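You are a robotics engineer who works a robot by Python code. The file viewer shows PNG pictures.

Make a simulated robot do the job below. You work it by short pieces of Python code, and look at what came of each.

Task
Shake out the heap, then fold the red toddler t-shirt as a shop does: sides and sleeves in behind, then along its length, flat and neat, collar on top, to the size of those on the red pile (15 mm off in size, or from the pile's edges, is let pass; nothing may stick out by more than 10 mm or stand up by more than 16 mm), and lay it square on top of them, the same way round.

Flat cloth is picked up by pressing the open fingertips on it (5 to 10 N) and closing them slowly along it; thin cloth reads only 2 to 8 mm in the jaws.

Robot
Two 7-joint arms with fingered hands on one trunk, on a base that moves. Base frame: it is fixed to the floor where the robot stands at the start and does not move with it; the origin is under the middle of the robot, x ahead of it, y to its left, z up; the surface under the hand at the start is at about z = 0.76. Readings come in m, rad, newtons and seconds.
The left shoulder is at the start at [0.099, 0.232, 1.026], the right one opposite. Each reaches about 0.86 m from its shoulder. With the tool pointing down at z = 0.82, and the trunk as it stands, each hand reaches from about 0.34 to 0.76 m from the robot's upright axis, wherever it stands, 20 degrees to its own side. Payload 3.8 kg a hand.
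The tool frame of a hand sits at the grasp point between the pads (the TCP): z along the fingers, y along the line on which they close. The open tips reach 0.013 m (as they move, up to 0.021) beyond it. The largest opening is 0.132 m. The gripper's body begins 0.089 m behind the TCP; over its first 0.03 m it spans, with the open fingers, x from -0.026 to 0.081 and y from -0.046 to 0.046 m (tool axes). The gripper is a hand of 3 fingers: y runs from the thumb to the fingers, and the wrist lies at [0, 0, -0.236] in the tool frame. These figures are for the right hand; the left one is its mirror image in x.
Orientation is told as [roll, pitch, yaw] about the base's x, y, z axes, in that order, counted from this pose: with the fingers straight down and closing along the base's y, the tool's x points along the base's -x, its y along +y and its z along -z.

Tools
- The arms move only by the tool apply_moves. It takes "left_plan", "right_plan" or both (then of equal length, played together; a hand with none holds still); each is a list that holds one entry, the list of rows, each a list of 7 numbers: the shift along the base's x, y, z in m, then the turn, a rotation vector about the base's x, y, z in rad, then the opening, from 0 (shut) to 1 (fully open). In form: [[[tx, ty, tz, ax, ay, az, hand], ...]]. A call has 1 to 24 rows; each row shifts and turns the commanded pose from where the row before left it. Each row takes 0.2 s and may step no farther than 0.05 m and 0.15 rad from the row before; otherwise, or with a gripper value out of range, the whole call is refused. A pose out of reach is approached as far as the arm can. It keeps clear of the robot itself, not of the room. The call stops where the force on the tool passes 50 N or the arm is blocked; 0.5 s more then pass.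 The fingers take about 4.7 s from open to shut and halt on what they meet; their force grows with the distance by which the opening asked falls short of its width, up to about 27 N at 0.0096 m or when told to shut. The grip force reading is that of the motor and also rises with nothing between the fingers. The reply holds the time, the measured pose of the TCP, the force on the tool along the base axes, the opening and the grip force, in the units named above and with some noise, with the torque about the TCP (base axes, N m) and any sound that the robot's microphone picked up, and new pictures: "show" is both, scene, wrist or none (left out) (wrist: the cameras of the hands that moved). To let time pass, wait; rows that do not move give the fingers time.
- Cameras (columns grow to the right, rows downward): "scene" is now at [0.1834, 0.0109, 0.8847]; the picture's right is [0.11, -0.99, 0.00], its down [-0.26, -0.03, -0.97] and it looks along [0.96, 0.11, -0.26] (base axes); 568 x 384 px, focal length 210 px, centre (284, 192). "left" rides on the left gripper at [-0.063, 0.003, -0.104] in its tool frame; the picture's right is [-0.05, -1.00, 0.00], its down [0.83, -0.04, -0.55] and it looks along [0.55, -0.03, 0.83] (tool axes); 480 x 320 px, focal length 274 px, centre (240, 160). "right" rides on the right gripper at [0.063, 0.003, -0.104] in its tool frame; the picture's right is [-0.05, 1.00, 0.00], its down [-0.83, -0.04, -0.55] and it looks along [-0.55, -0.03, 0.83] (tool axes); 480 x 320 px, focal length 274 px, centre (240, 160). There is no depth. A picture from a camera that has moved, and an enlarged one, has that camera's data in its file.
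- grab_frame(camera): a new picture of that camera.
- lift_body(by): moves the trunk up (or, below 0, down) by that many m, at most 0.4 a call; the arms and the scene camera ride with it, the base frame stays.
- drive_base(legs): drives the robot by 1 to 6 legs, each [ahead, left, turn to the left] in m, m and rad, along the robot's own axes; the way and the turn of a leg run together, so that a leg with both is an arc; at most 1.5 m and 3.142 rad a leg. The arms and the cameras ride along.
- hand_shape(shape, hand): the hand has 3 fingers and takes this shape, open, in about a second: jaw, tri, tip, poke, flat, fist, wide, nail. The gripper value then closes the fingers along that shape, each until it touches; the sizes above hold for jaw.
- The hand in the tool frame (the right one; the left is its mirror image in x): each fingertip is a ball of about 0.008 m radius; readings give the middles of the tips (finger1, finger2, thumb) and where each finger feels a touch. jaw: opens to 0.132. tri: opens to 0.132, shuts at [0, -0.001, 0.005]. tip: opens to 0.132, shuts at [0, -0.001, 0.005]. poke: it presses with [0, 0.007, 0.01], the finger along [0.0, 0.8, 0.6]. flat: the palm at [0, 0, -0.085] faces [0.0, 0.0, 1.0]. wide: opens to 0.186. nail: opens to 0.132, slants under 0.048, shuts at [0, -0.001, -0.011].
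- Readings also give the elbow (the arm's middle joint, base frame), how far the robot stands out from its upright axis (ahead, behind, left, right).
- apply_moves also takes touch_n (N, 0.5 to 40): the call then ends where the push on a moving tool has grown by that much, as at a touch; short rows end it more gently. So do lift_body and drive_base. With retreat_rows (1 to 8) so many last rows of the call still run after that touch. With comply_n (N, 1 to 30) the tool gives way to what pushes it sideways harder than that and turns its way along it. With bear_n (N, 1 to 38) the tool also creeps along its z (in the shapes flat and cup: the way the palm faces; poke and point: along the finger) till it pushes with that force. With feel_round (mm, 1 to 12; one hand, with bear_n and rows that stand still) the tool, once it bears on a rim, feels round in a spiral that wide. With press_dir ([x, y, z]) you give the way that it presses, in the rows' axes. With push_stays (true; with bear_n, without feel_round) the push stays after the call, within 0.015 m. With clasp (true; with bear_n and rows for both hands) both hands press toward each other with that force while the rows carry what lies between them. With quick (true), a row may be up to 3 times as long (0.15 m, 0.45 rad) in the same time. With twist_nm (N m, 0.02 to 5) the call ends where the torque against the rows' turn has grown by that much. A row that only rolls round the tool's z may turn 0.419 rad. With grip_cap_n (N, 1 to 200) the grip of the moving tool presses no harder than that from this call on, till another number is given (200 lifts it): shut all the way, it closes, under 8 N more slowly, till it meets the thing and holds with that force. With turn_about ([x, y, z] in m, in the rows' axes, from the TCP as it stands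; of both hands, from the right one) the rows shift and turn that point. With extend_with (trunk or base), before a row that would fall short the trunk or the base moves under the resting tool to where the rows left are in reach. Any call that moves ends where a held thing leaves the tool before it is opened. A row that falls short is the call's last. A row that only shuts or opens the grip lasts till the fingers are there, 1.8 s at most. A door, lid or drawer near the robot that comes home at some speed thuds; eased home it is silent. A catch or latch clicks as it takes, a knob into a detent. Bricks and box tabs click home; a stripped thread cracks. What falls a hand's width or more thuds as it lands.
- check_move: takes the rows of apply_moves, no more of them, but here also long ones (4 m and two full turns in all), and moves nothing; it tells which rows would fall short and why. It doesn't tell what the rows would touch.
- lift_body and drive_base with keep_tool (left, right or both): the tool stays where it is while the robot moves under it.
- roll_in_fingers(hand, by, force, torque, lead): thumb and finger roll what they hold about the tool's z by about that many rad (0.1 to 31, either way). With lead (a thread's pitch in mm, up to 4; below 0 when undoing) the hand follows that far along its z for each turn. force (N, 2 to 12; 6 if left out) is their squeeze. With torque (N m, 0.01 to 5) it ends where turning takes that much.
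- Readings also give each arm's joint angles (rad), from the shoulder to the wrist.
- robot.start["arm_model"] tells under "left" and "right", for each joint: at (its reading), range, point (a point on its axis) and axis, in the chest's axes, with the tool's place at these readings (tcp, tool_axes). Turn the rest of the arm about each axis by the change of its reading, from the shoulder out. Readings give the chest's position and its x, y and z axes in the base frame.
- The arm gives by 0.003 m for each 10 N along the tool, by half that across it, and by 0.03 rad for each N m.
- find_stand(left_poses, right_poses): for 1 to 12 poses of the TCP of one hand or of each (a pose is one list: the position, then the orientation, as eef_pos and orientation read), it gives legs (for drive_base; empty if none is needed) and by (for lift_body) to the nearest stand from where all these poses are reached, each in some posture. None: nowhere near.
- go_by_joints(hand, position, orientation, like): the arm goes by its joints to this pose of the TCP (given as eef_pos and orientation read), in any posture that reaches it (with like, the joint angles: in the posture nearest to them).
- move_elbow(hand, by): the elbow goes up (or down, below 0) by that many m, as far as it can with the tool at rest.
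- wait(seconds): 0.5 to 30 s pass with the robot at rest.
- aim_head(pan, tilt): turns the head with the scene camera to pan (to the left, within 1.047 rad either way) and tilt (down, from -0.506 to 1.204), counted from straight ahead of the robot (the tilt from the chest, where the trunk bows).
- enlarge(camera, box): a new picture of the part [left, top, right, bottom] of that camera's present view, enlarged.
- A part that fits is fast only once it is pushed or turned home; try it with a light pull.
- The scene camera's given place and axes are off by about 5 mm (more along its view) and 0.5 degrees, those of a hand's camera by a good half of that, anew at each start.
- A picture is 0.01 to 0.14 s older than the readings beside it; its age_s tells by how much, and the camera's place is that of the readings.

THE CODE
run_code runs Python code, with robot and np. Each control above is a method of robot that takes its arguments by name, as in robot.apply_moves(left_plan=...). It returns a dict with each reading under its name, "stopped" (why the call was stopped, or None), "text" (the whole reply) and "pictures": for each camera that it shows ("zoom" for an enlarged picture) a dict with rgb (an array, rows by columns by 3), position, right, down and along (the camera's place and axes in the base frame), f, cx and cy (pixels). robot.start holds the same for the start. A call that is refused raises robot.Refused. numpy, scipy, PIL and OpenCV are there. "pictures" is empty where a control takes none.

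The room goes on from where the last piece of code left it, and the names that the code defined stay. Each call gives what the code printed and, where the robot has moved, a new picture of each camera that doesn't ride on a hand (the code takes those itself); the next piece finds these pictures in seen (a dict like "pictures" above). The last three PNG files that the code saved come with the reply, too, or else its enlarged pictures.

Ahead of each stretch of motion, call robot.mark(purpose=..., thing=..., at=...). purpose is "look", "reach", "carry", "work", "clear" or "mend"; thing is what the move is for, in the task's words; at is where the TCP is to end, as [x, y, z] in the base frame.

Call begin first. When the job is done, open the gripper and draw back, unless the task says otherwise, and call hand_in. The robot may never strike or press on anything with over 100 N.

Request:
begin()

```text
The code runs in /workdir/runs/start0.
t: 0.0
left_eef_pos: [0.4982, 0.2251, 0.9838]
left_orientation: [-0.004, -0.007, -0.005]
left_contact_force: [0.0, 0.0, 0.0]
left_wrist_torque: [0.0, 0.0, 0.0]
left_gripper_width: 0.1319
left_gripper_force: 0.1
left_shape: jaw
left_fingertips: [[-0.0124, 0.0742, 0.0048], [0.0124, 0.0748, 0.0052], [-0.0005, -0.0749, 0.0036]]
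left_joint angles: [2.595, 1.372, -1.614, 1.754, -1.101, 1.693, -0.654]
left_elbow: [0.2982, 0.4438, 1.1681]
right_eef_pos: [0.4737, -0.1427, 1.0584]
right_orientation: [0.007, -0.009, -0.002]
right_contact_force: [0.0, 0.0, 0.0]
right_wrist_torque: [0.0, 0.0, 0.0]
right_gripper_width: 0.1319
right_gripper_force: 0.0
right_shape: jaw
right_fingertips: [[0.0123, 0.0743, 0.0043], [-0.0127, 0.0744, 0.0055], [-0.0002, -0.0749, 0.0045]]
right_joint angles: [2.735, 1.168, -1.552, 1.634, 2.173, -1.792, -0.487]
right_elbow: [0.317, -0.385, 1.21]
trunk travel left (down, up): [-0.311, 0.171]
robot x, y, heading: [-0.0003, -0.0013, -0.001]
stands out: [0.58, 0.29, 0.52, 0.46]
chest position: [0.0533, -0.0, 1.012]
chest axes: [[0.8495, 0.0, -0.5276], [0.0, 1.0, 0.0], [0.5276, 0.0, 0.8495]]
head pan, tilt: [0.112, 0.264]
at 0 s; pictures: scene
```

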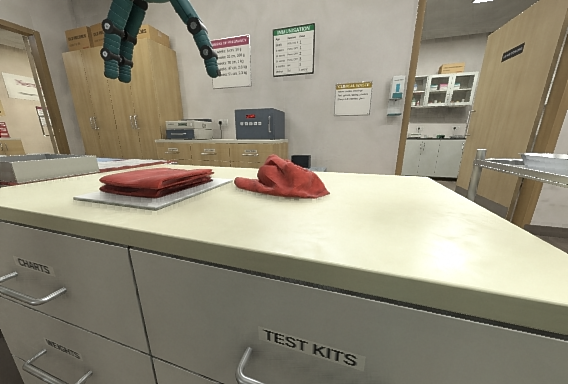

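```python
from PIL import Image
import json
print(robot.start.keys())
print(robot.start['arm_model'])
def save(p,name,scale=1):
    im=Image.fromarray(p['rgb'].astype(np.uint8))
    if scale!=1: im=im.resize((int(im.width*scale),int(im.height*scale)),Image.LANCZOS)
    im.save(name)
P={}
for c in ['left','right','scene']:
    r=robot.grab_frame(camera=c)
    P[c]=r['pictures'][c]
    print(c,{k:v for k,v in P[c].items() if k!='rgb'})
    save(P[c],c+'.png',2)
print(r['text'])
```

```text
dict_keys(['stopped', 'text', 't', 'left_eef_pos', 'left_orientation', 'left_contact_force', 'left_wrist_torque', 'left_gripper_width', 'left_gripper_force', 'left_shape', 'left_fingertips', 'left_joint angles', 'left_elbow', 'right_eef_pos', 'right_orientation', 'right_contact_force', 'right_wrist_torque', 'right_gripper_width', 'right_gripper_force', 'right_shape', 'right_fingertips', 'right_joint angles', 'right_elbow', 'trunk travel left (down, up)', 'robot x, y, heading', 'stands out', 'chest position', 'chest axes', 'head pan, tilt', 'pictures', 'arm_model'])
{'left': {'at': [2.59478, 1.37253, -1.61478, 1.75318, -1.10218, 1.69384, -0.65397], 'range': [[-1.15192, 2.96706], [-0.40143, 2.56563], [-2.56563, 2.56563], [0.03491, 2.51327], [-2.86234, 2.86234], [-2.00713, 2.00713], [-3.00197, 3.00197]], 'point': [[0.02, 0.1739, 0.0], [0.0306, 0.2317, 0.0361], [0.0546, 0.3012, 0.099], [0.1253, 0.4435, 0.2619], [0.1772, 0.3856, 0.3244], [0.2663, 0.2257, 0.4106], [0.2957, 0.2255, 0.3641]], 'axis': [[0.0, -0.9553, -0.2955], [-0.8542, -0.1537, 0.4967], [-0.2485, -0.7185, -0.6496], [0.8333, 0.1833, -0.5215], [-0.4405, 0.7902, -0.4262], [0.6744, 0.6046, 0.4239], [-0.5341, 0.003, 0.8454]], 'slides': [False, False, False, False, False, False, False], 'tcp': [0.3925, 0.225, 0.2108], 'tool_axes': [[-0.8454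, 0.0047, -0.5341], [0.0056, 1.0, 0.0], [0.5341, -0.003, -0.8454]]}, 'right': {'at': [2.73528, 1.16763, -1.55107, 1.63345, 2.17206, -1.79228, -0.4866], 'range': [[-1.15192, 2.96706], [-0.40143, 2.56563], [-2.56563, 2.56563], [0.03491, 2.51327], [-2.86234, 2.86234], [-2.00713, 2.00713], [-3.00197, 3.00197]], 'point': [[0.02, -0.1739, 0.0], [0.0281, -0.2313, 0.0374], [0.0528, -0.2849, 0.1141], [0.1189, -0.3852, 0.3074], [0.1523, -0.3181, 0.3731], [0.2063, -0.1441, 0.4611], [0.2357, -0.1437, 0.4146]], 'axis': [[0.0, -0.9553, 0.2955], [0.9186, -0.1168, -0.3777], [0.2556, -0.5532, 0.7929], [-0.9243, 0.1005, 0.3681], [0.2668, 0.86, 0.435], [0.7479, -0.4694, 0.4694], [0.5344, 0.0063, -0.8452]], 'slides': [False, False, False, False, False, False, False], 'tcp': [0.3326, -0.1426, 0.2614], 'tool_axes': [[-0.8452, 0.002, -0.5344], [-0.0017, 1.0, 0.0064], [0.5344, 0.0063, -0.8452]]}}
left {'position': array([0.5591, 0.2283, 1.0899]), 'right': array([ 0.0474, -0.9989,  0.0031]), 'down': array([-0.8352, -0.0379,  0.5486]), 'along': array([-0.5479, -0.0286, -0.8361]), 'f': 274.2, 'cx': 240.0, 'cy': 160.0, 'age_s': 0.038}
right {'position': array([ 0.4099, -0.1407,  1.1614]), 'right': array([0.0535, 0.9985, 0.0071]), 'down': array([ 0.8258, -0.0483,  0.5617]), 'along': array([ 0.5613, -0.0242, -0.8272]), 'f': 274.2, 'cx': 240.0, 'cy': 160.0, 'age_s': 0.043}
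scene {'position': array([0.1834, 0.0109, 0.8847]), 'right': array([ 0.1123, -0.9937,  0.    ]), 'down': array([-0.2597, -0.0293, -0.9652]), 'along': array([ 0.9591,  0.1084, -0.2613]), 'f': 209.5, 'cx': 284.0, 'cy': 192.0, 'age_s': 0.036}
taken
at 0 s; pictures: left.png, right.png, scene.png
```

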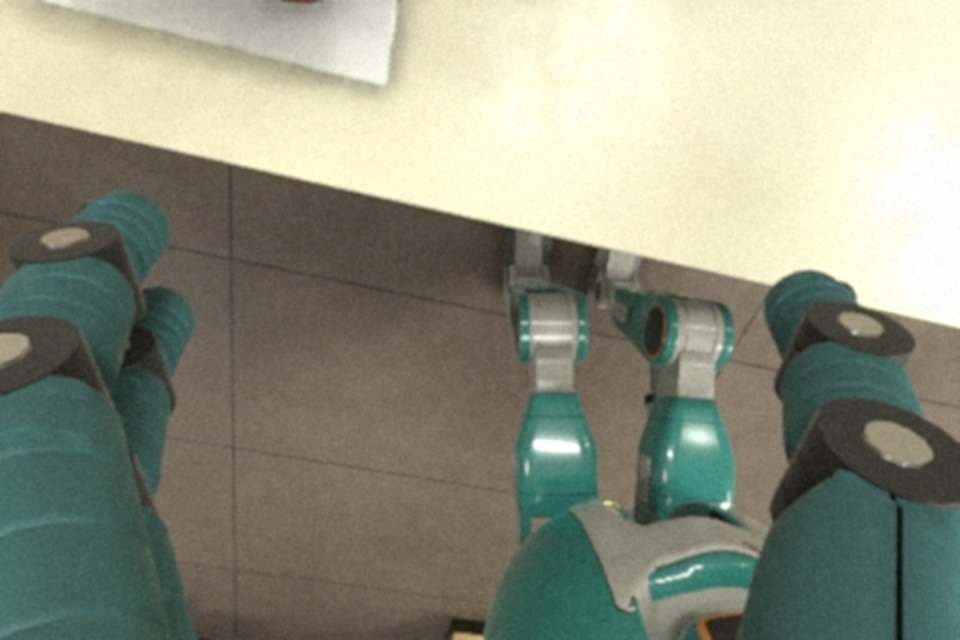

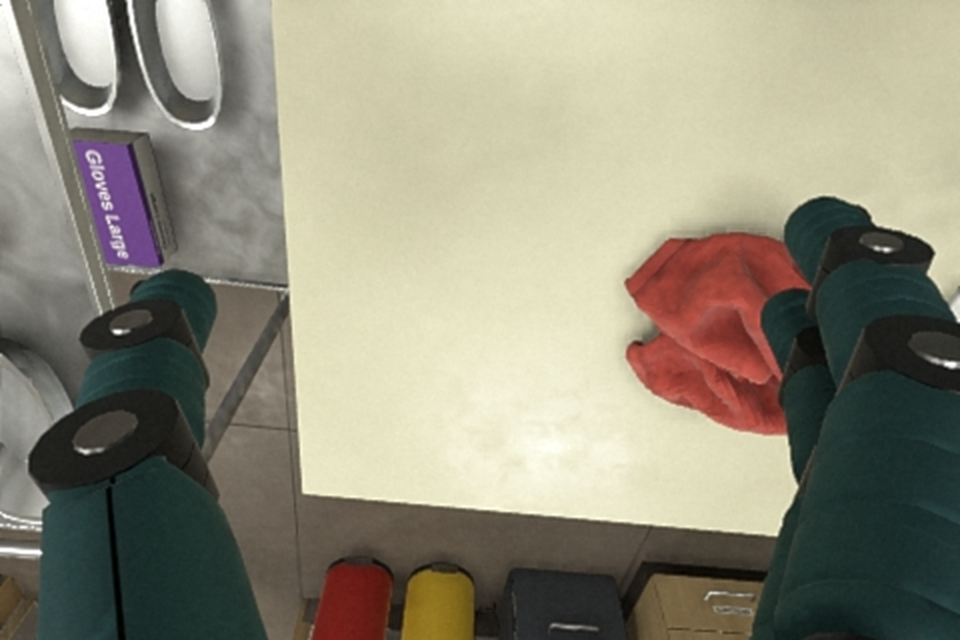

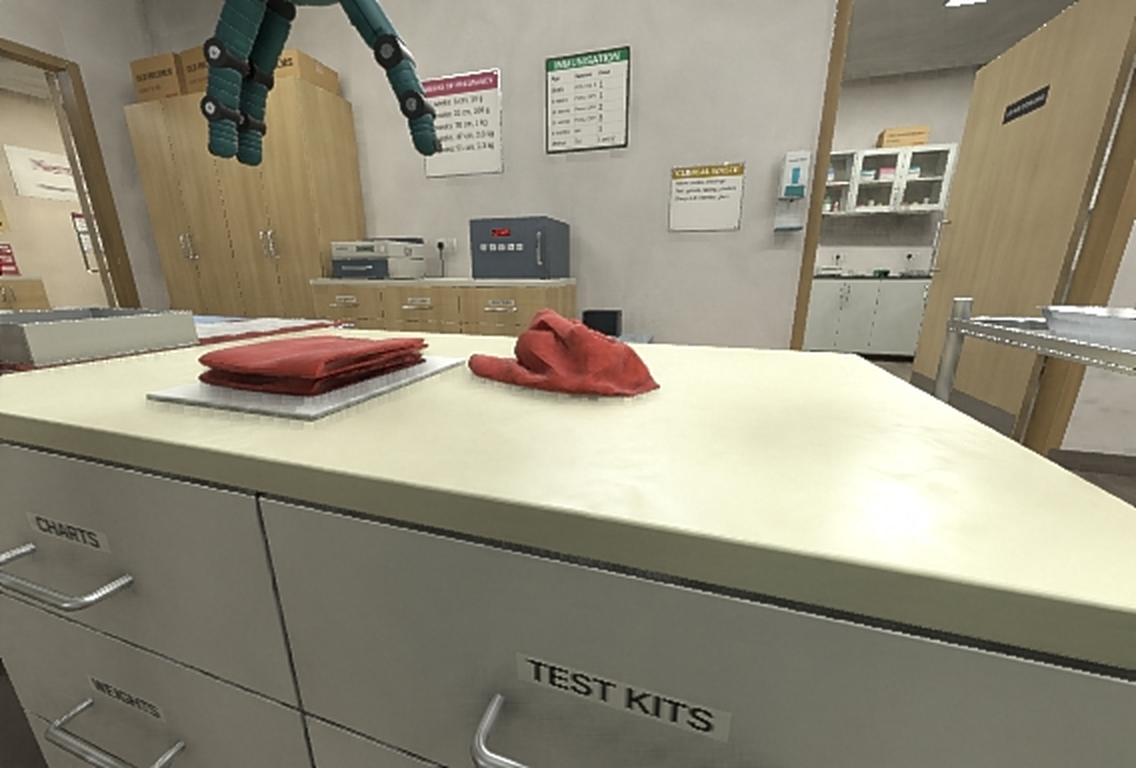

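```python
import cv2
def ray(p,u,v):
    d=np.array(p['along'])+np.array(p['right'])*(u-p['cx'])/p['f']+np.array(p['down'])*(v-p['cy'])/p['f']
    return d/np.linalg.norm(d)
def hit(p,u,v,z=0.76):
    d=ray(p,u,v);o=np.array(p['position']);return o+d*(z-o[2])/d[2]
def proj(p,X):
    X=np.asarray(X,float)-np.array(p['position'])
    z=X@np.array(p['along'])
    return np.stack([p['cx']+p['f']*(X@np.array(p['right']))/z,p['cy']+p['f']*(X@np.array(p['down']))/z],-1)
np.set_printoptions(precision=4,suppress=True)
S=P['scene']
for n,(u,v) in dict(front1=(0,413),front2=(1136,610),farR=(855,354),edgeR=(1136,498),far2=(400,331),b1=(147,397),b2=(312,417),b3=(465,360),heapR=(660,388),heapL=(470,372),heapF=(590,397)).items():
    print(n,hit(S,u/2,v/2))
for n,(u,v) in dict(f1=(0,112),f2=(960,328),b2=(386,85),b1=(45,0)).items():
    print('L',n,hit(P['left'],u/2,v/2))
for n,(u,v) in dict(c=(302,493),e=(273,0),f=(780,537),h1=(627,285),h2=(628,355),h3=(730,232),h4=(770,435)).items():
    print('R',n,hit(P['right'],u/2,v/2))
r=robot.enlarge(camera='scene',box=[60,140,250,220]);save(r['pictures']['zoom'],'z1.png')
r=robot.enlarge(camera='scene',box=[220,140,350,220]);save(r['pictures']['zoom'],'z2.png')
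print(r['pictures']['zoom']['rgb'].shape)
```

```text
front1 [0.4832 0.5633 0.76  ]
front2 [ 0.3383 -0.1892  0.76  ]
farR [ 0.8677 -0.359   0.76  ]
edgeR [ 0.4311 -0.2858  0.76  ]
far2 [1.0316 0.4682 0.76  ]
b1 [0.5423 0.4844 0.76  ]
b2 [0.505  0.2746 0.76  ]
b3 [0.7562 0.2254 0.76  ]
heapR [ 0.6357 -0.0398  0.76  ]
heapL [0.6852 0.1932 0.76  ]
heapF [0.5931 0.0346 0.76  ]
L f1 [0.4732 0.4993 0.76  ]
L f2 [ 0.3518 -0.1328  0.76  ]
L b2 [0.4981 0.2772 0.76  ]
L b1 [0.5312 0.4521 0.76  ]
R c [ 0.9049 -0.3644  0.76  ]
R e [ 0.4304 -0.27    0.76  ]
R f [1.0225 0.1952 0.76  ]
R h1 [ 0.6537 -0.0258  0.76  ]
R h2 [ 0.7294 -0.0176  0.76  ]
R h3 [0.6089 0.052  0.76  ]
R h4 [0.8438 0.1401 0.76  ]
(384, 568, 3)
at 0 s; pictures: z1.png, z2.png
```

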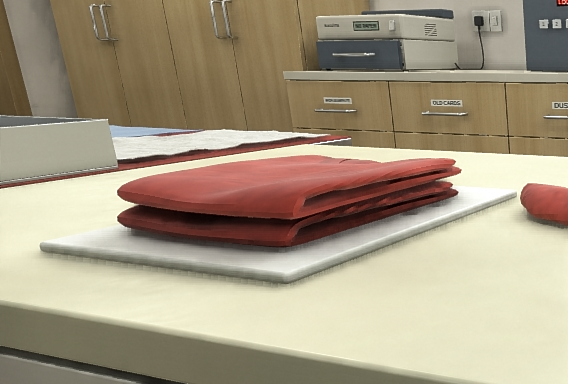

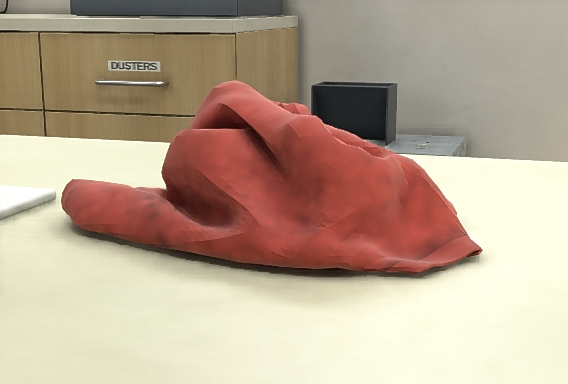

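```python
r=robot.enlarge(camera='right',box=[290,100,440,230]);save(r['pictures']['zoom'],'z1.png',2)
print({k:v for k,v in r['pictures']['zoom'].items() if k!='rgb'},r['pictures']['zoom']['rgb'].shape)
for z in [0.0,0.1,0.3,0.4]:
    print(z,hit(P['left'],530/2,232/2,z),hit(P['left'],550/2,320/2,z))
r=robot.enlarge(camera='scene',box=[150,145,220,190]);save(r['pictures']['zoom'],'z2.png',2)
r=robot.enlarge(camera='scene',box=[90,155,170,205]);save(r['pictures']['zoom'],'z3.png',2)
import os; print(os.cpu_count())
```

```text
{'position': array([ 0.4099, -0.1407,  1.1614]), 'right': array([0.0535, 0.9985, 0.0071]), 'down': array([ 0.8258, -0.0483,  0.5617]), 'along': array([ 0.5613, -0.0242, -0.8272]), 'f': 675.0, 'cx': -67.7, 'cy': 147.7, 'age_s': 0.043} (320, 480, 3)
0.0 [0.0759 0.0943 0.    ] [-0.1476  0.0247  0.    ]
0.1 [0.1203 0.1066 0.1   ] [-0.0827  0.0434  0.1   ]
0.3 [0.2089 0.1312 0.3   ] [0.0469 0.0808 0.3   ]
0.4 [0.2533 0.1435 0.4   ] [0.1118 0.0994 0.4   ]
2
at 0 s; pictures: z1.png, z2.png, z3.png
```

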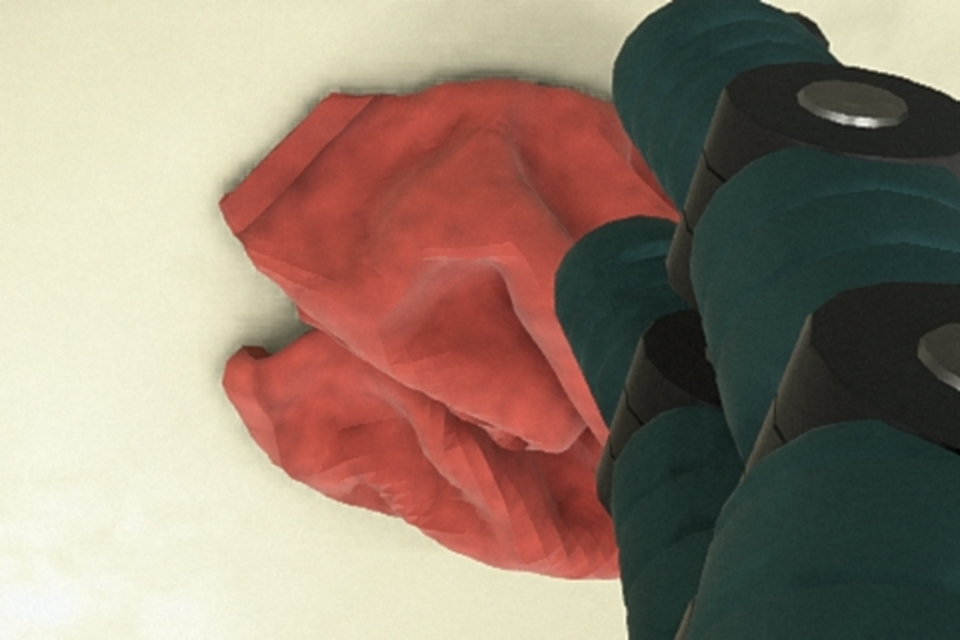

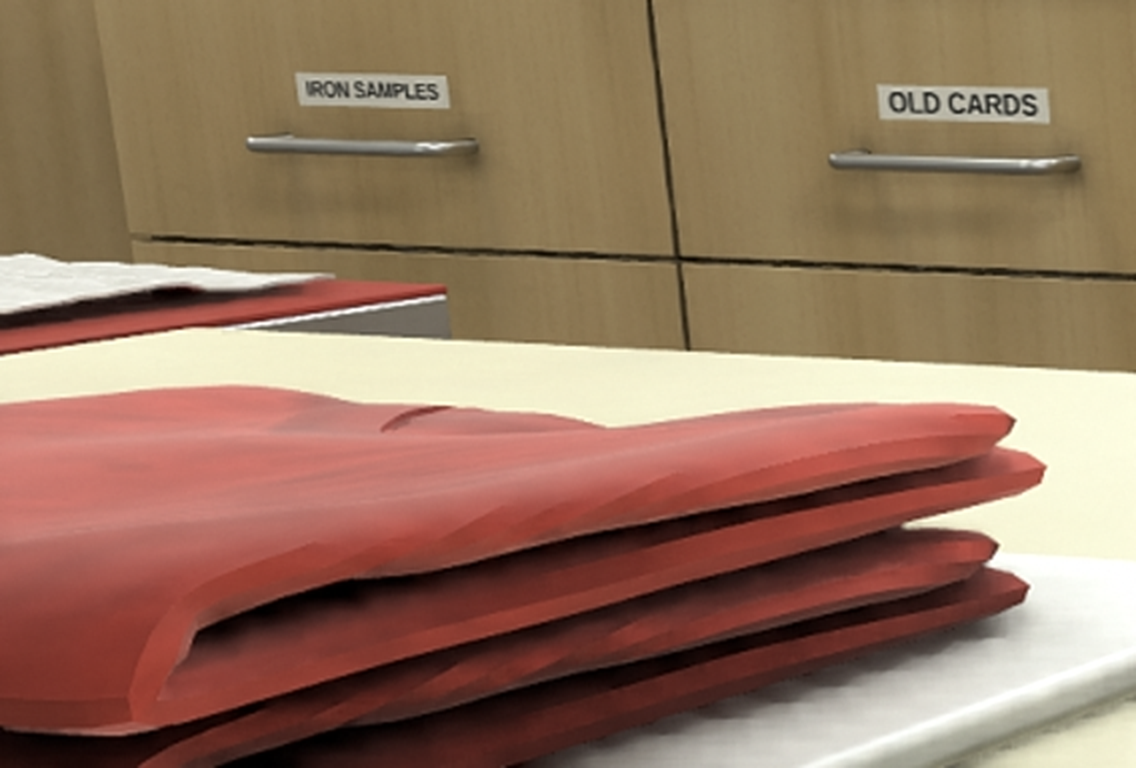

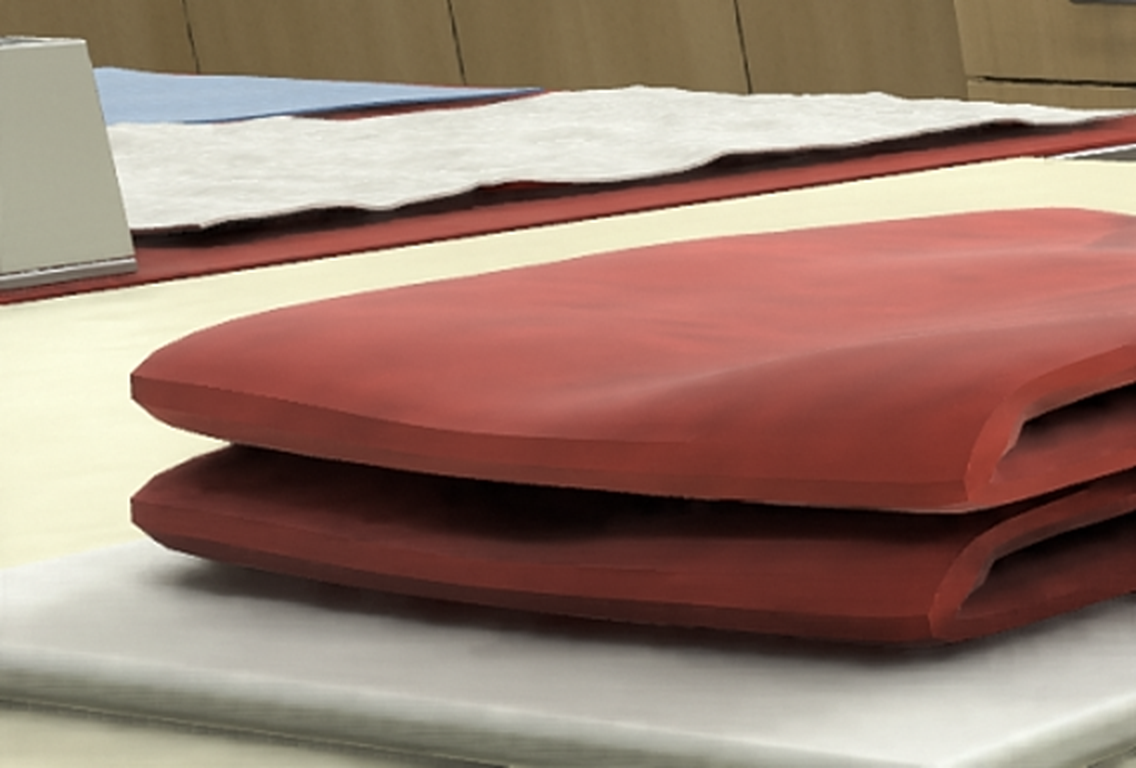

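```python
from scipy.spatial.transform import Rotation as Rot, Slerp
TH=-0.190
RT=Rot.from_euler('z',TH).as_matrix()   # table frame -> base frame
def B(p): return np.asarray(p,float)@RT.T
def T(p): return np.asarray(p,float)@RT
R0=np.diag([-1.,1,-1])
def Rtool(o): return Rot.from_euler('xyz',o).as_matrix()@R0
last=dict(robot.start)
def upd(r):
    global last
    for k,v in r.items():
        if k not in('pictures','text'): last[k]=v
    return r
def st(r=None):
    r=last
    for h in('left','right'):
        R=RT.T@Rtool(r[h+'_orientation'])
        print(h,'T',T(r[h+'_eef_pos']),'rpyT',Rot.from_matrix(R@R0).as_euler('xyz').round(3),'F',T(r[h+'_contact_force']).round(1),'w',r[h+'_gripper_width'],'gf',r[h+'_gripper_force'],'q',np.round(r[h+'_joint angles'],2))
    print('stopped',r['stopped'],'t',r['t'])
robot.mark(purpose='reach',thing='red toddler t-shirt (heap)',at=[0.50,-0.15,1.23])
r=upd(robot.drive_base(legs=[[0.048,0.086,TH]]));print(r['text'])
r=upd(robot.lift_body(by=0.16));print(r['text'])
st()
```

```text
t: 1.9
left_eef_pos: [0.5871, 0.2043, 0.984]
left_orientation: [-0.003, -0.007, -0.197]
left_contact_force: [-0.1, 0.0, 0.0]
left_wrist_torque: [0.0, -0.03, 0.0]
left_gripper_width: 0.1319
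left_gripper_force: 0.1
left_shape: jaw
left_fingertips: [[-0.0124, 0.0742, 0.0048], [0.0124, 0.0748, 0.0052], [-0.0005, -0.0749, 0.0036]]
left_joint angles: [2.595, 1.372, -1.614, 1.754, -1.101, 1.693, -0.654]
left_elbow: [0.4331, 0.4571, 1.168]
right_eef_pos: [0.4929, -0.1516, 1.0583]
right_orientation: [0.007, -0.009, -0.196]
right_contact_force: [-0.1, 0.0, 0.0]
right_wrist_torque: [0.0, -0.02, 0.0]
right_gripper_width: 0.1319
right_gripper_force: 0.0
right_shape: jaw
right_fingertips: [[0.0123, 0.0743, 0.0043], [-0.0127, 0.0744, 0.0055], [-0.0002, -0.0749, 0.0045]]
right_joint angles: [2.735, 1.168, -1.552, 1.634, 2.171, -1.792, -0.487]
right_elbow: [0.2921, -0.3601, 1.2101]
trunk travel left (down, up): [-0.311, 0.171]
robot x, y, heading: [0.0532, 0.0768, -0.194]
stands out: [0.58, 0.29, 0.52, 0.46]
chest position: [0.1074, 0.0689, 1.012]
chest axes: [[0.8338, -0.1627, -0.5276], [0.1917, 0.9815, 0.0002], [0.5178, -0.1013, 0.8495]]
head pan, tilt: [0.112, 0.264]
t: 4.4
left_eef_pos: [0.5893, 0.2044, 1.1399]
left_orientation: [-0.005, 0.0, -0.199]
left_contact_force: [0.4, 0.4, 0.2]
left_wrist_torque: [-0.07, 0.05, 0.01]
left_gripper_width: 0.1319
left_gripper_force: 0.1
left_shape: jaw
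left_fingertips: [[-0.0124, 0.0742, 0.0048], [0.0124, 0.0748, 0.0052], [-0.0005, -0.0749, 0.0036]]
left_joint angles: [1.813, 1.096, -1.103, 1.478, -1.335, 1.876, -0.737]
left_elbow: [0.419, 0.433, 1.279]
right_eef_pos: [0.4952, -0.1522, 1.2146]
right_orientation: [0.009, 0.002, -0.194]
right_contact_force: [0.3, 0.0, 0.2]
right_wrist_torque: [0.0, 0.04, 0.02]
right_gripper_width: 0.1319
right_gripper_force: 0.0
right_shape: jaw
right_fingertips: [[0.0123, 0.0743, 0.0043], [-0.0127, 0.0744, 0.0055], [-0.0002, -0.0749, 0.0045]]
right_joint angles: [1.976, 0.911, -1.033, 1.377, 1.868, -2.012, -0.553]
right_elbow: [0.293, -0.328, 1.3153]
trunk travel left (down, up): [-0.471, 0.011]
robot x, y, heading: [0.0533, 0.0769, -0.194]
stands out: [0.59, 0.28, 0.49, 0.43]
chest position: [0.0494, 0.0806, 1.1747]
chest axes: [[0.966, -0.1888, -0.1764], [0.1918, 0.9814, 0.0], [0.1732, -0.0338, 0.9843]]
head pan, tilt: [0.112, 0.265]
left T [0.5401 0.312  1.1399] rpyT [-0.005  0.    -0.009] F [0.3 0.5 0.2] w 0.1319 gf 0.1 q [ 1.81  1.1  -1.1   1.48 -1.34  1.88 -0.74]
right T [ 0.515  -0.0559  1.2146] rpyT [ 0.009  0.002 -0.004] F [0.3 0.1 0.2] w 0.1319 gf 0.0 q [ 1.98  0.91 -1.03  1.38  1.87 -2.01 -0.55]
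stopped None t 4.4
at 4 s; pictures: scene
```

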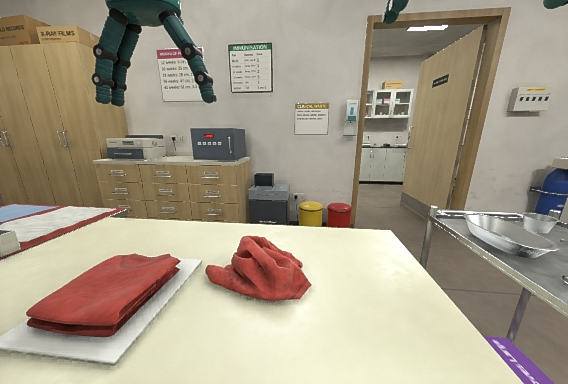

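```python
robot.mark(purpose='look',thing='red toddler t-shirt (heap) and the red pile',at=list(map(float,last['right_eef_pos'])))
r=upd(robot.aim_head(pan=0.1,tilt=0.5));S=r['pictures']['scene']
print({k:v for k,v in S.items() if k!='rgb'}, T(S['position']))
def zoom(cam,box,name,scale=2):
    r=robot.enlarge(camera=cam,box=[int(round(b)) for b in box]);p=r['pictures']['zoom'];save(p,name,scale);return p
def grab(cam,name=None,scale=2):
    p=robot.grab_frame(camera=cam)['pictures'][cam]
    if name: save(p,name,scale)
    return p
def boxof(p,pts,m=5):
    uv=proj(p,B(pts));return [max(0,uv[:,0].min()-m),max(0,uv[:,1].min()-m),min(p['rgb'].shape[1],uv[:,0].max()+m),min(p['rgb'].shape[0],uv[:,1].max()+m)]
Zh=zoom('scene',boxof(S,[[0.57,0.06,0.76],[0.57,0.33,0.76],[0.75,0.2,0.86]]),'z1.png')
Zp=zoom('scene',boxof(S,[[0.43,0.36,0.76],[0.43,0.59,0.76],[0.72,0.35,0.80]]),'z2.png')
PR=grab('right','r.png')
```

```text
{'position': array([0.2551, 0.0499, 1.0541]), 'right': array([-0.094 , -0.9956,  0.    ]), 'down': array([-0.4763,  0.045 , -0.8781]), 'along': array([ 0.8743, -0.0826, -0.4784]), 'f': 209.5, 'cx': 284.0, 'cy': 192.0, 'age_s': 0.024} [0.2411 0.0972 1.0541]
at 6 s; pictures: scene, z1.png, z2.png, r.png
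```

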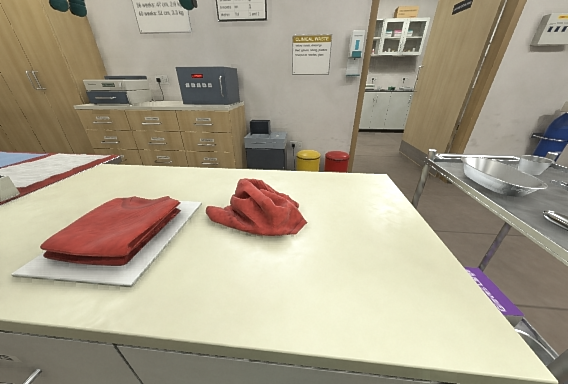

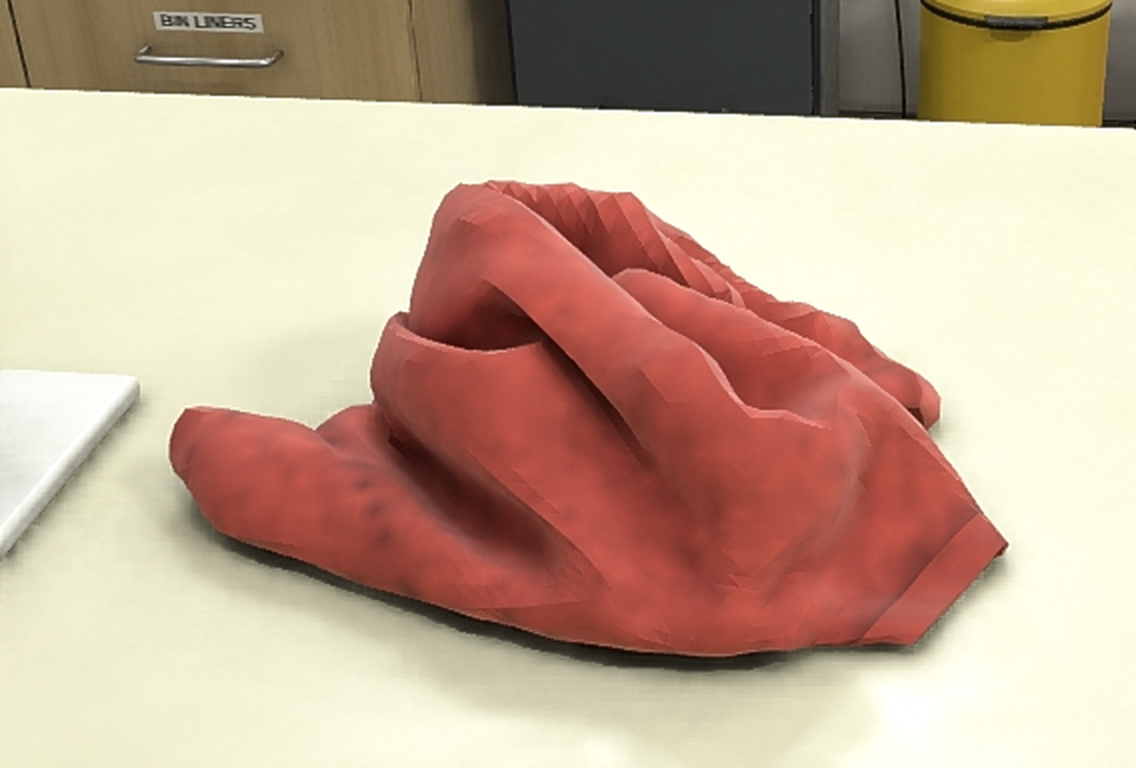

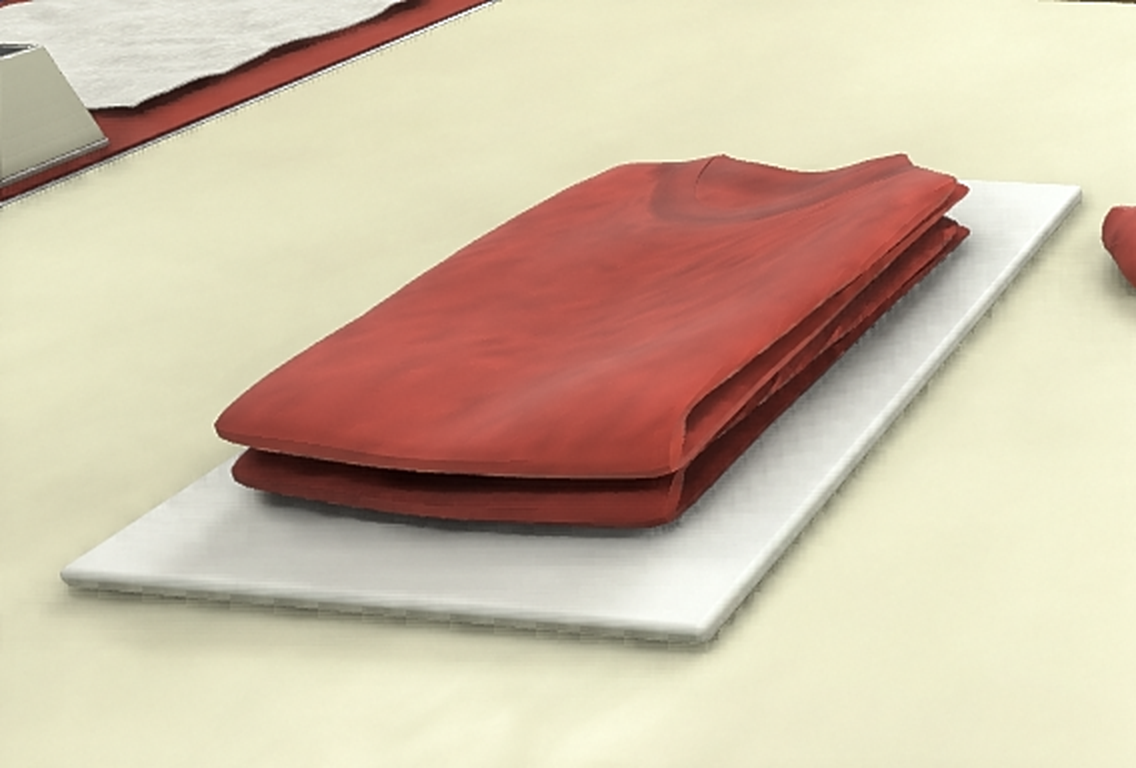

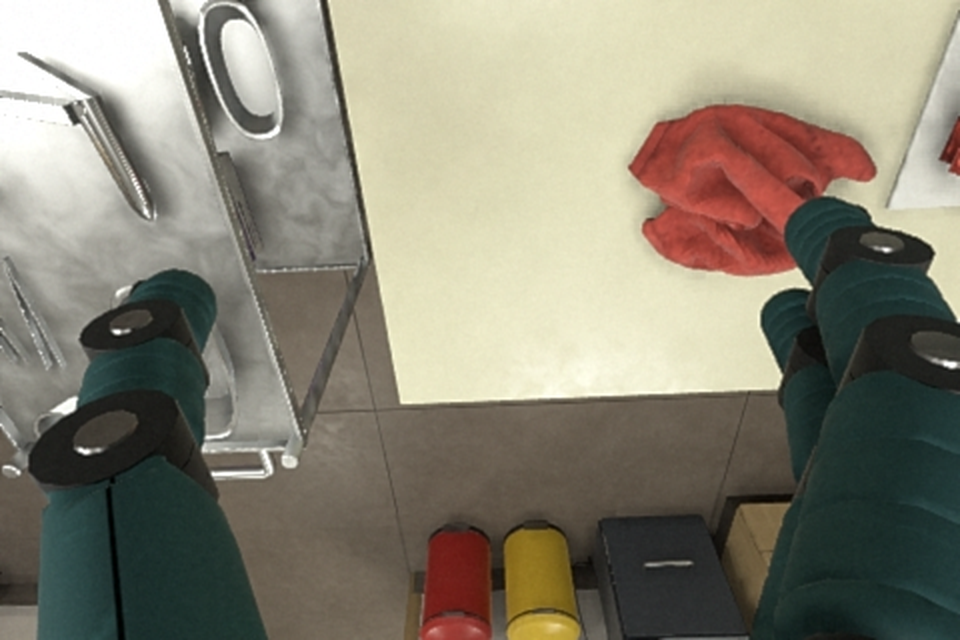

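```python
Zr=zoom('right',[305,40,445,145],'z1.png',2.4)
def tri(obs):
    A=np.zeros((3,3));b=np.zeros(3)
    for p,u,v in obs:
        d=ray(p,u,v);M=np.eye(3)-np.outer(d,d);A+=M;b+=M@np.array(p['position'])
    X=np.linalg.solve(A,b)
    res=[np.linalg.norm(np.cross(X-np.array(p['position']),ray(p,u,v))) for p,u,v in obs]
    return T(X),np.round(res,4)
def ht(p,u,v,z=0.76,s=2): return T(hit(p,u/s,v/s,z))
for n,(u,v) in dict(cuffA=(1006,545),cuffB=(917,643),tipL=(172,450),tip2=(938,415)).items(): print(n,ht(Zh,u,v,0.765))
for n,(u,v) in dict(b1=(62,575),b2=(708,632),b3=(1082,187)).items(): print(n,ht(Zp,u,v,0.766))
for z in (0.785,0.795):
  for n,(u,v) in dict(NL=(215,430),NR=(678,470),FR=(955,180),FL=(620,165),neckL=(722,155),neckR=(905,154)).items(): print(z,n,ht(Zp,u,v,z))
for n,(u,v) in dict(farR=(387,175),nearR=(557,380),nearL=(0,319),farL=(105,165)).items(): print(n,ht(S,u,v,0.76,1))
```

```text
cuffA [0.6297 0.0815 0.765 ]
cuffB [0.5861 0.1042 0.765 ]
tipL [0.653  0.3308 0.765 ]
tip2 [0.6945 0.1024 0.765 ]
b1 [0.4374 0.5723 0.766 ]
b2 [0.4376 0.3574 0.766 ]
b3 [0.6907 0.3579 0.766 ]
0.785 NL [0.4819 0.5627 0.785 ]
0.785 NR [0.4799 0.3937 0.785 ]
0.785 FR [0.6614 0.4022 0.785 ]
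0.785 FL [0.6593 0.5681 0.785 ]
0.785 neckL [0.6729 0.5268 0.785 ]
0.785 neckR [0.6823 0.4393 0.785 ]
0.795 NL [0.4729 0.5454 0.795 ]
0.795 NR [0.471  0.3827 0.795 ]
0.795 FR [0.6458 0.3908 0.795 ]
0.795 FL [0.6438 0.5506 0.795 ]
0.795 neckL [0.6569 0.5108 0.795 ]
0.795 neckR [0.6659 0.4266 0.795 ]
farR [ 0.9344 -0.193   0.76  ]
nearR [ 0.3738 -0.1941  0.76  ]
nearL [0.3737 0.5062 0.76  ]
farL [0.9286 0.8544 0.76  ]
at 6 s; pictures: z1.png
```

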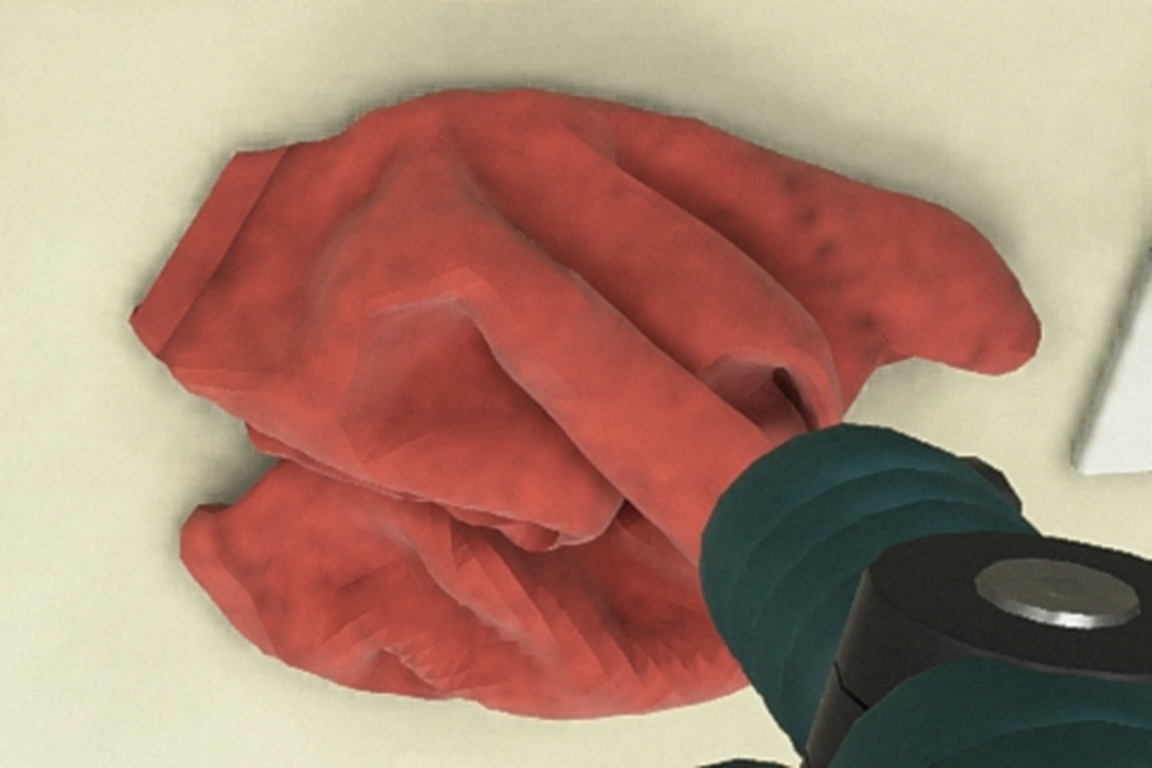

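```python
print(tri([(Zh,1006/2,545/2),(Zr,130/2.4,320/2.4)]),tri([(Zh,917/2,643/2),(Zr,238/2.4,153/2.4)]))
G={'left':1.0,'right':1.0}
def pose(h):
    return T(last[h+'_eef_pos']), RT.T@Rtool(last[h+'_orientation'])
def W(p=None,o=None,g=None,n=None,d=None): return dict(p=p,o=o,g=g,n=n,d=d)
def toR(o):
    o=np.asarray(o,float)
    return o if o.shape==(3,3) else Rtool(o)
def build(L=None,R=None,step=0.04,astep=0.13):
    wp={h:w for h,w in(('left',L),('right',R)) if w is not None}
    wp={h:([w] if isinstance(w,dict) else w) for h,w in wp.items()}
    cur={h:list(pose(h))+[G[h]] for h in wp};rows={h:[] for h in wp}
    for i in range(len(next(iter(wp.values())))):
        tg={};n=1
        for h in wp:
            w=wp[h][i];p0,Ra,g0=cur[h]
            p=p0.copy() if w['p'] is None else np.array([a if b is None else b for a,b in zip(p0,w['p'])],float)
            if w['d'] is not None: p=p+np.array(w['d'],float)
            Rb=Ra if w['o'] is None else toR(w['o'])
            g=g0 if w['g'] is None else w['g']
            rv=Rot.from_matrix(Rb@Ra.T).as_rotvec()
            tg[h]=(p,Rb,g,rv)
            n=max(n,int(np.ceil(np.linalg.norm(p-p0)/step-1e-6)),int(np.ceil(np.linalg.norm(rv)/astep-1e-6)),w['n'] or 1)
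        for h in wp:
            p,Rb,g,rv=tg[h];p0,Ra,g0=cur[h]
            for k in range(n):
                rows[h].append([float(x) for x in list(B(p-p0)/n)+list(B(rv)/n)+[g]])
            cur[h]=[p,Rb,g]
    return rows
def run(rows,quiet=False,**kw):
    N=len(next(iter(rows.values())));k=int(np.ceil(N/24));m=int(np.ceil(N/k))
    for i in range(0,N,m):
        r=upd(robot.apply_moves(**{h+'_plan':[v[i:i+m]] for h,v in rows.items()},**kw))
        for h,v in rows.items(): G[h]=v[i:i+m][-1][6]
        if r['stopped']: break
    extra=[l for l in r['text'].split('\n') if not l.startswith(('left_','right_','t:','trunk','robot x','stands','chest','head'))]
    if extra: print('  >>',' | '.join(extra))
    if not quiet: st()
    return r
def go(L=None,R=None,step=0.04,astep=0.13,quiet=False,**kw):
    return run(build(L,R,step,astep),quiet,**kw)
def chk(L=None,R=None,step=0.2,astep=0.5):
    rows=build(L,R,step,astep)
    r=robot.check_move(**{h+'_plan':[v] for h,v in rows.items()});print(r['text']);return r
def mark(purpose,thing,p): robot.mark(purpose=purpose,thing=thing,at=[float(x) for x in B(p)])
r=chk(R=[W([0.61,0.10,0.88],[0,0,-0.47],0.4),W([0.61,0.10,0.77])])
```

```text
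(array([0.6431, 0.0879, 0.7593]), array([0.0077, 0.0077])) (array([0.5981, 0.1119, 0.7599]), array([0.0084, 0.0084]))
every row is in reach
right fingertips at the last pose, as now bent (base frame): [[0.654, 0.049, 0.765], [0.673, 0.034, 0.765], [0.572, -0.076, 0.767]]
at 6 s; pictures: scene
```

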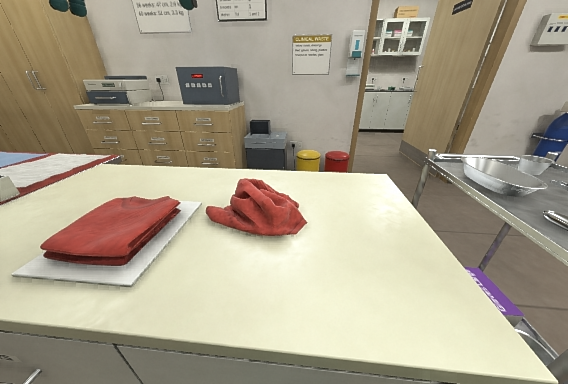

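```python
mark('reach','red toddler t-shirt: free hemmed end of the heap',[0.615,0.10,0.87])
r=go(R=[W([0.615,0.10,0.87],[0,0,-0.47],0.45)])
print(last['right_fingertips'])
PR=grab('right','r.png');S=grab('scene')
Zh2=zoom('scene',boxof(S,[[0.55,0.02,0.76],[0.57,0.33,0.76],[0.62,0.1,0.93]]),'z1.png')
```

```text
>> right joints allow a turn about the tool's z of: [3.316, -2.618]
left T [0.5381 0.3123 1.1442] rpyT [-0.005 -0.007 -0.009] F [-0.3 -0.2  0.1] w 0.1319 gf 0.0 q [ 1.81  1.1  -1.1   1.48 -1.34  1.88 -0.74]
right T [0.6147 0.1004 0.8706] rpyT [-0.005 -0.005 -0.47 ] F [-0.1  0.2  0. ] w 0.059 gf 0.1 q [ 1.67  0.24 -1.44  0.72  1.62 -1.4  -0.29]
stopped None t 8.1
[[0.0118, 0.0368, 0.0047], [-0.0125, 0.0374, 0.0053], [0.0004, -0.0386, 0.0047]]
at 8 s; pictures: scene, r.png, z1.png
```

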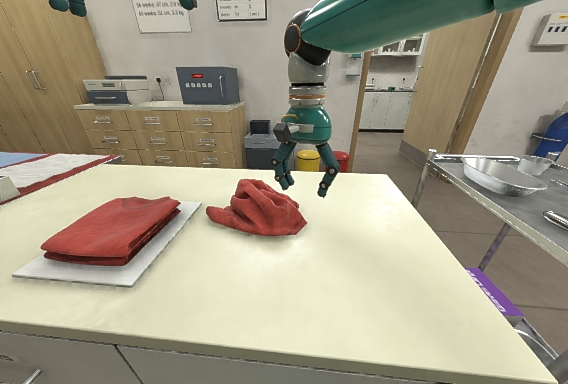

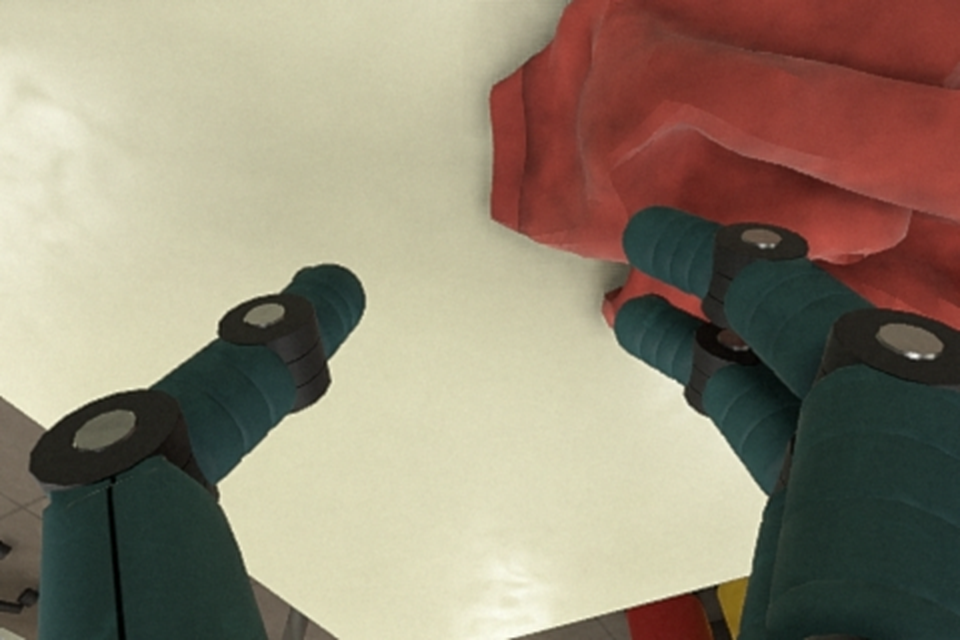

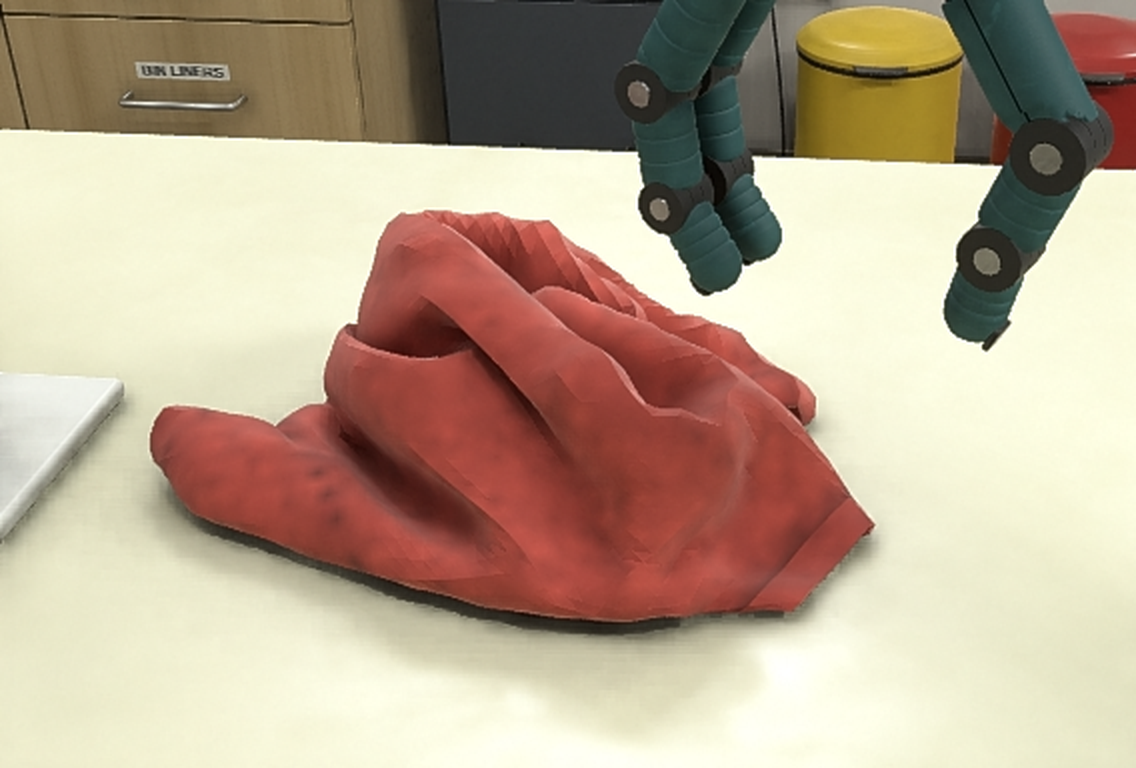

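```python
print(tri([(PR,491/2,217/2),(Zr,130/2.4,320/2.4)]),tri([(PR,491/2,88/2),(Zr,238/2.4,153/2.4)]))
print(ht(PR,491,217,0.765),ht(PR,491,88,0.765))
print('ridge',tri([(PR,680/2,128/2),(Zr,460/2.4,298/2.4)]))
Zc=zoom('right',[200,0,350,130],'z1.png',2)
# where the fingertips should appear in the scene picture
p,Rm=pose('right')
tips=[B(p+Rm@np.array(t)) for t in last['right_fingertips']]
print(proj(Zh2,tips)*2)
```

```text
(array([0.6391, 0.0914, 0.773 ]), array([0.0023, 0.0023])) (array([0.5953, 0.1148, 0.7783]), array([0.001, 0.001]))
[0.6397 0.0898 0.765 ] [0.5967 0.1139 0.765 ]
ridge (array([0.6182, 0.1565, 0.8325]), array([0.0016, 0.0016]))
[[689.9298 248.7794]
 [732.6002 219.1622]
 [949.4439 298.5525]]
at 8 s; pictures: z1.png
```

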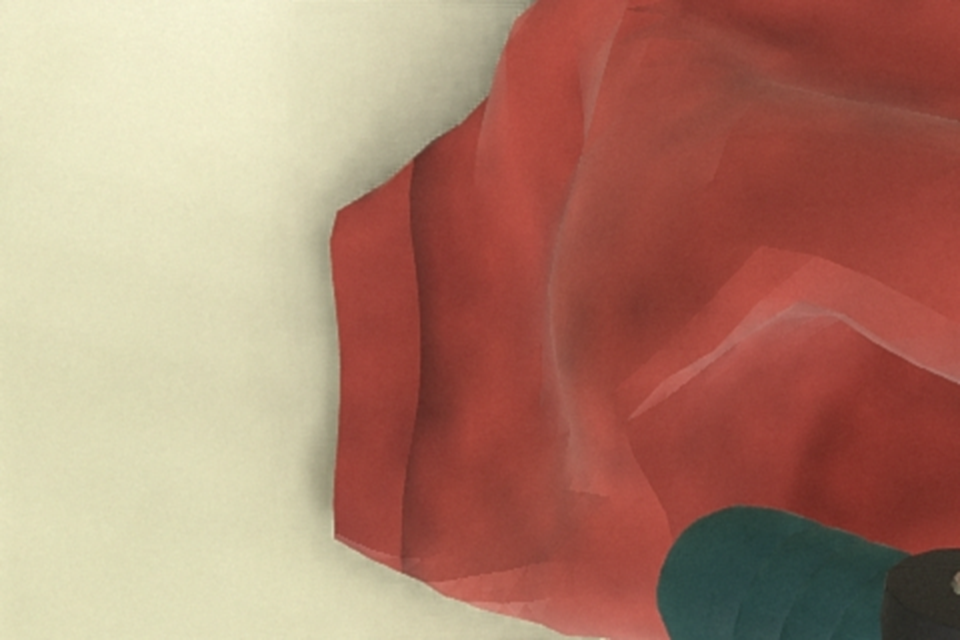

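```python
c=np.array([0.617,0.103])+0.004*np.array([0.45,0.89])
mark('reach','red toddler t-shirt: free hemmed end of the heap',[c[0],c[1],0.773])
r=go(R=[W([c[0],c[1],0.80],None,0.32,n=3)],quiet=True)
r=go(R=[W([c[0],c[1],0.762])],step=0.005,touch_n=5)
S=grab('scene');Z=zoom('scene',boxof(S,[[0.55,0.02,0.76],[0.57,0.25,0.76],[0.62,0.1,0.87]]),'z1.png')
PR=grab('right','r.png')
```

```text
>> right joints allow a turn about the tool's z of: [3.491, -2.443]
  >> right hand out of reach, approached as far as the arm can: row 4 (row 4: the arm is stretched; short by 0.005 m and 0.0 rad) | right joints allow a turn about the tool's z of: [3.491, -2.443]
left T [0.538  0.3121 1.1441] rpyT [-0.005 -0.007 -0.009] F [-0.1  0.2 -0.1] w 0.1319 gf 0.0 q [ 1.82  1.1  -1.1   1.48 -1.34  1.88 -0.74]
right T [0.6171 0.1059 0.7856] rpyT [-0.005 -0.005 -0.468] F [0.3 0.3 0.3] w 0.0409 gf 0.0 q [ 1.57 -0.04 -1.43  0.21  1.59 -1.3  -0.55]
stopped None t 10.4
at 11 s; pictures: scene, z1.png, r.png
```

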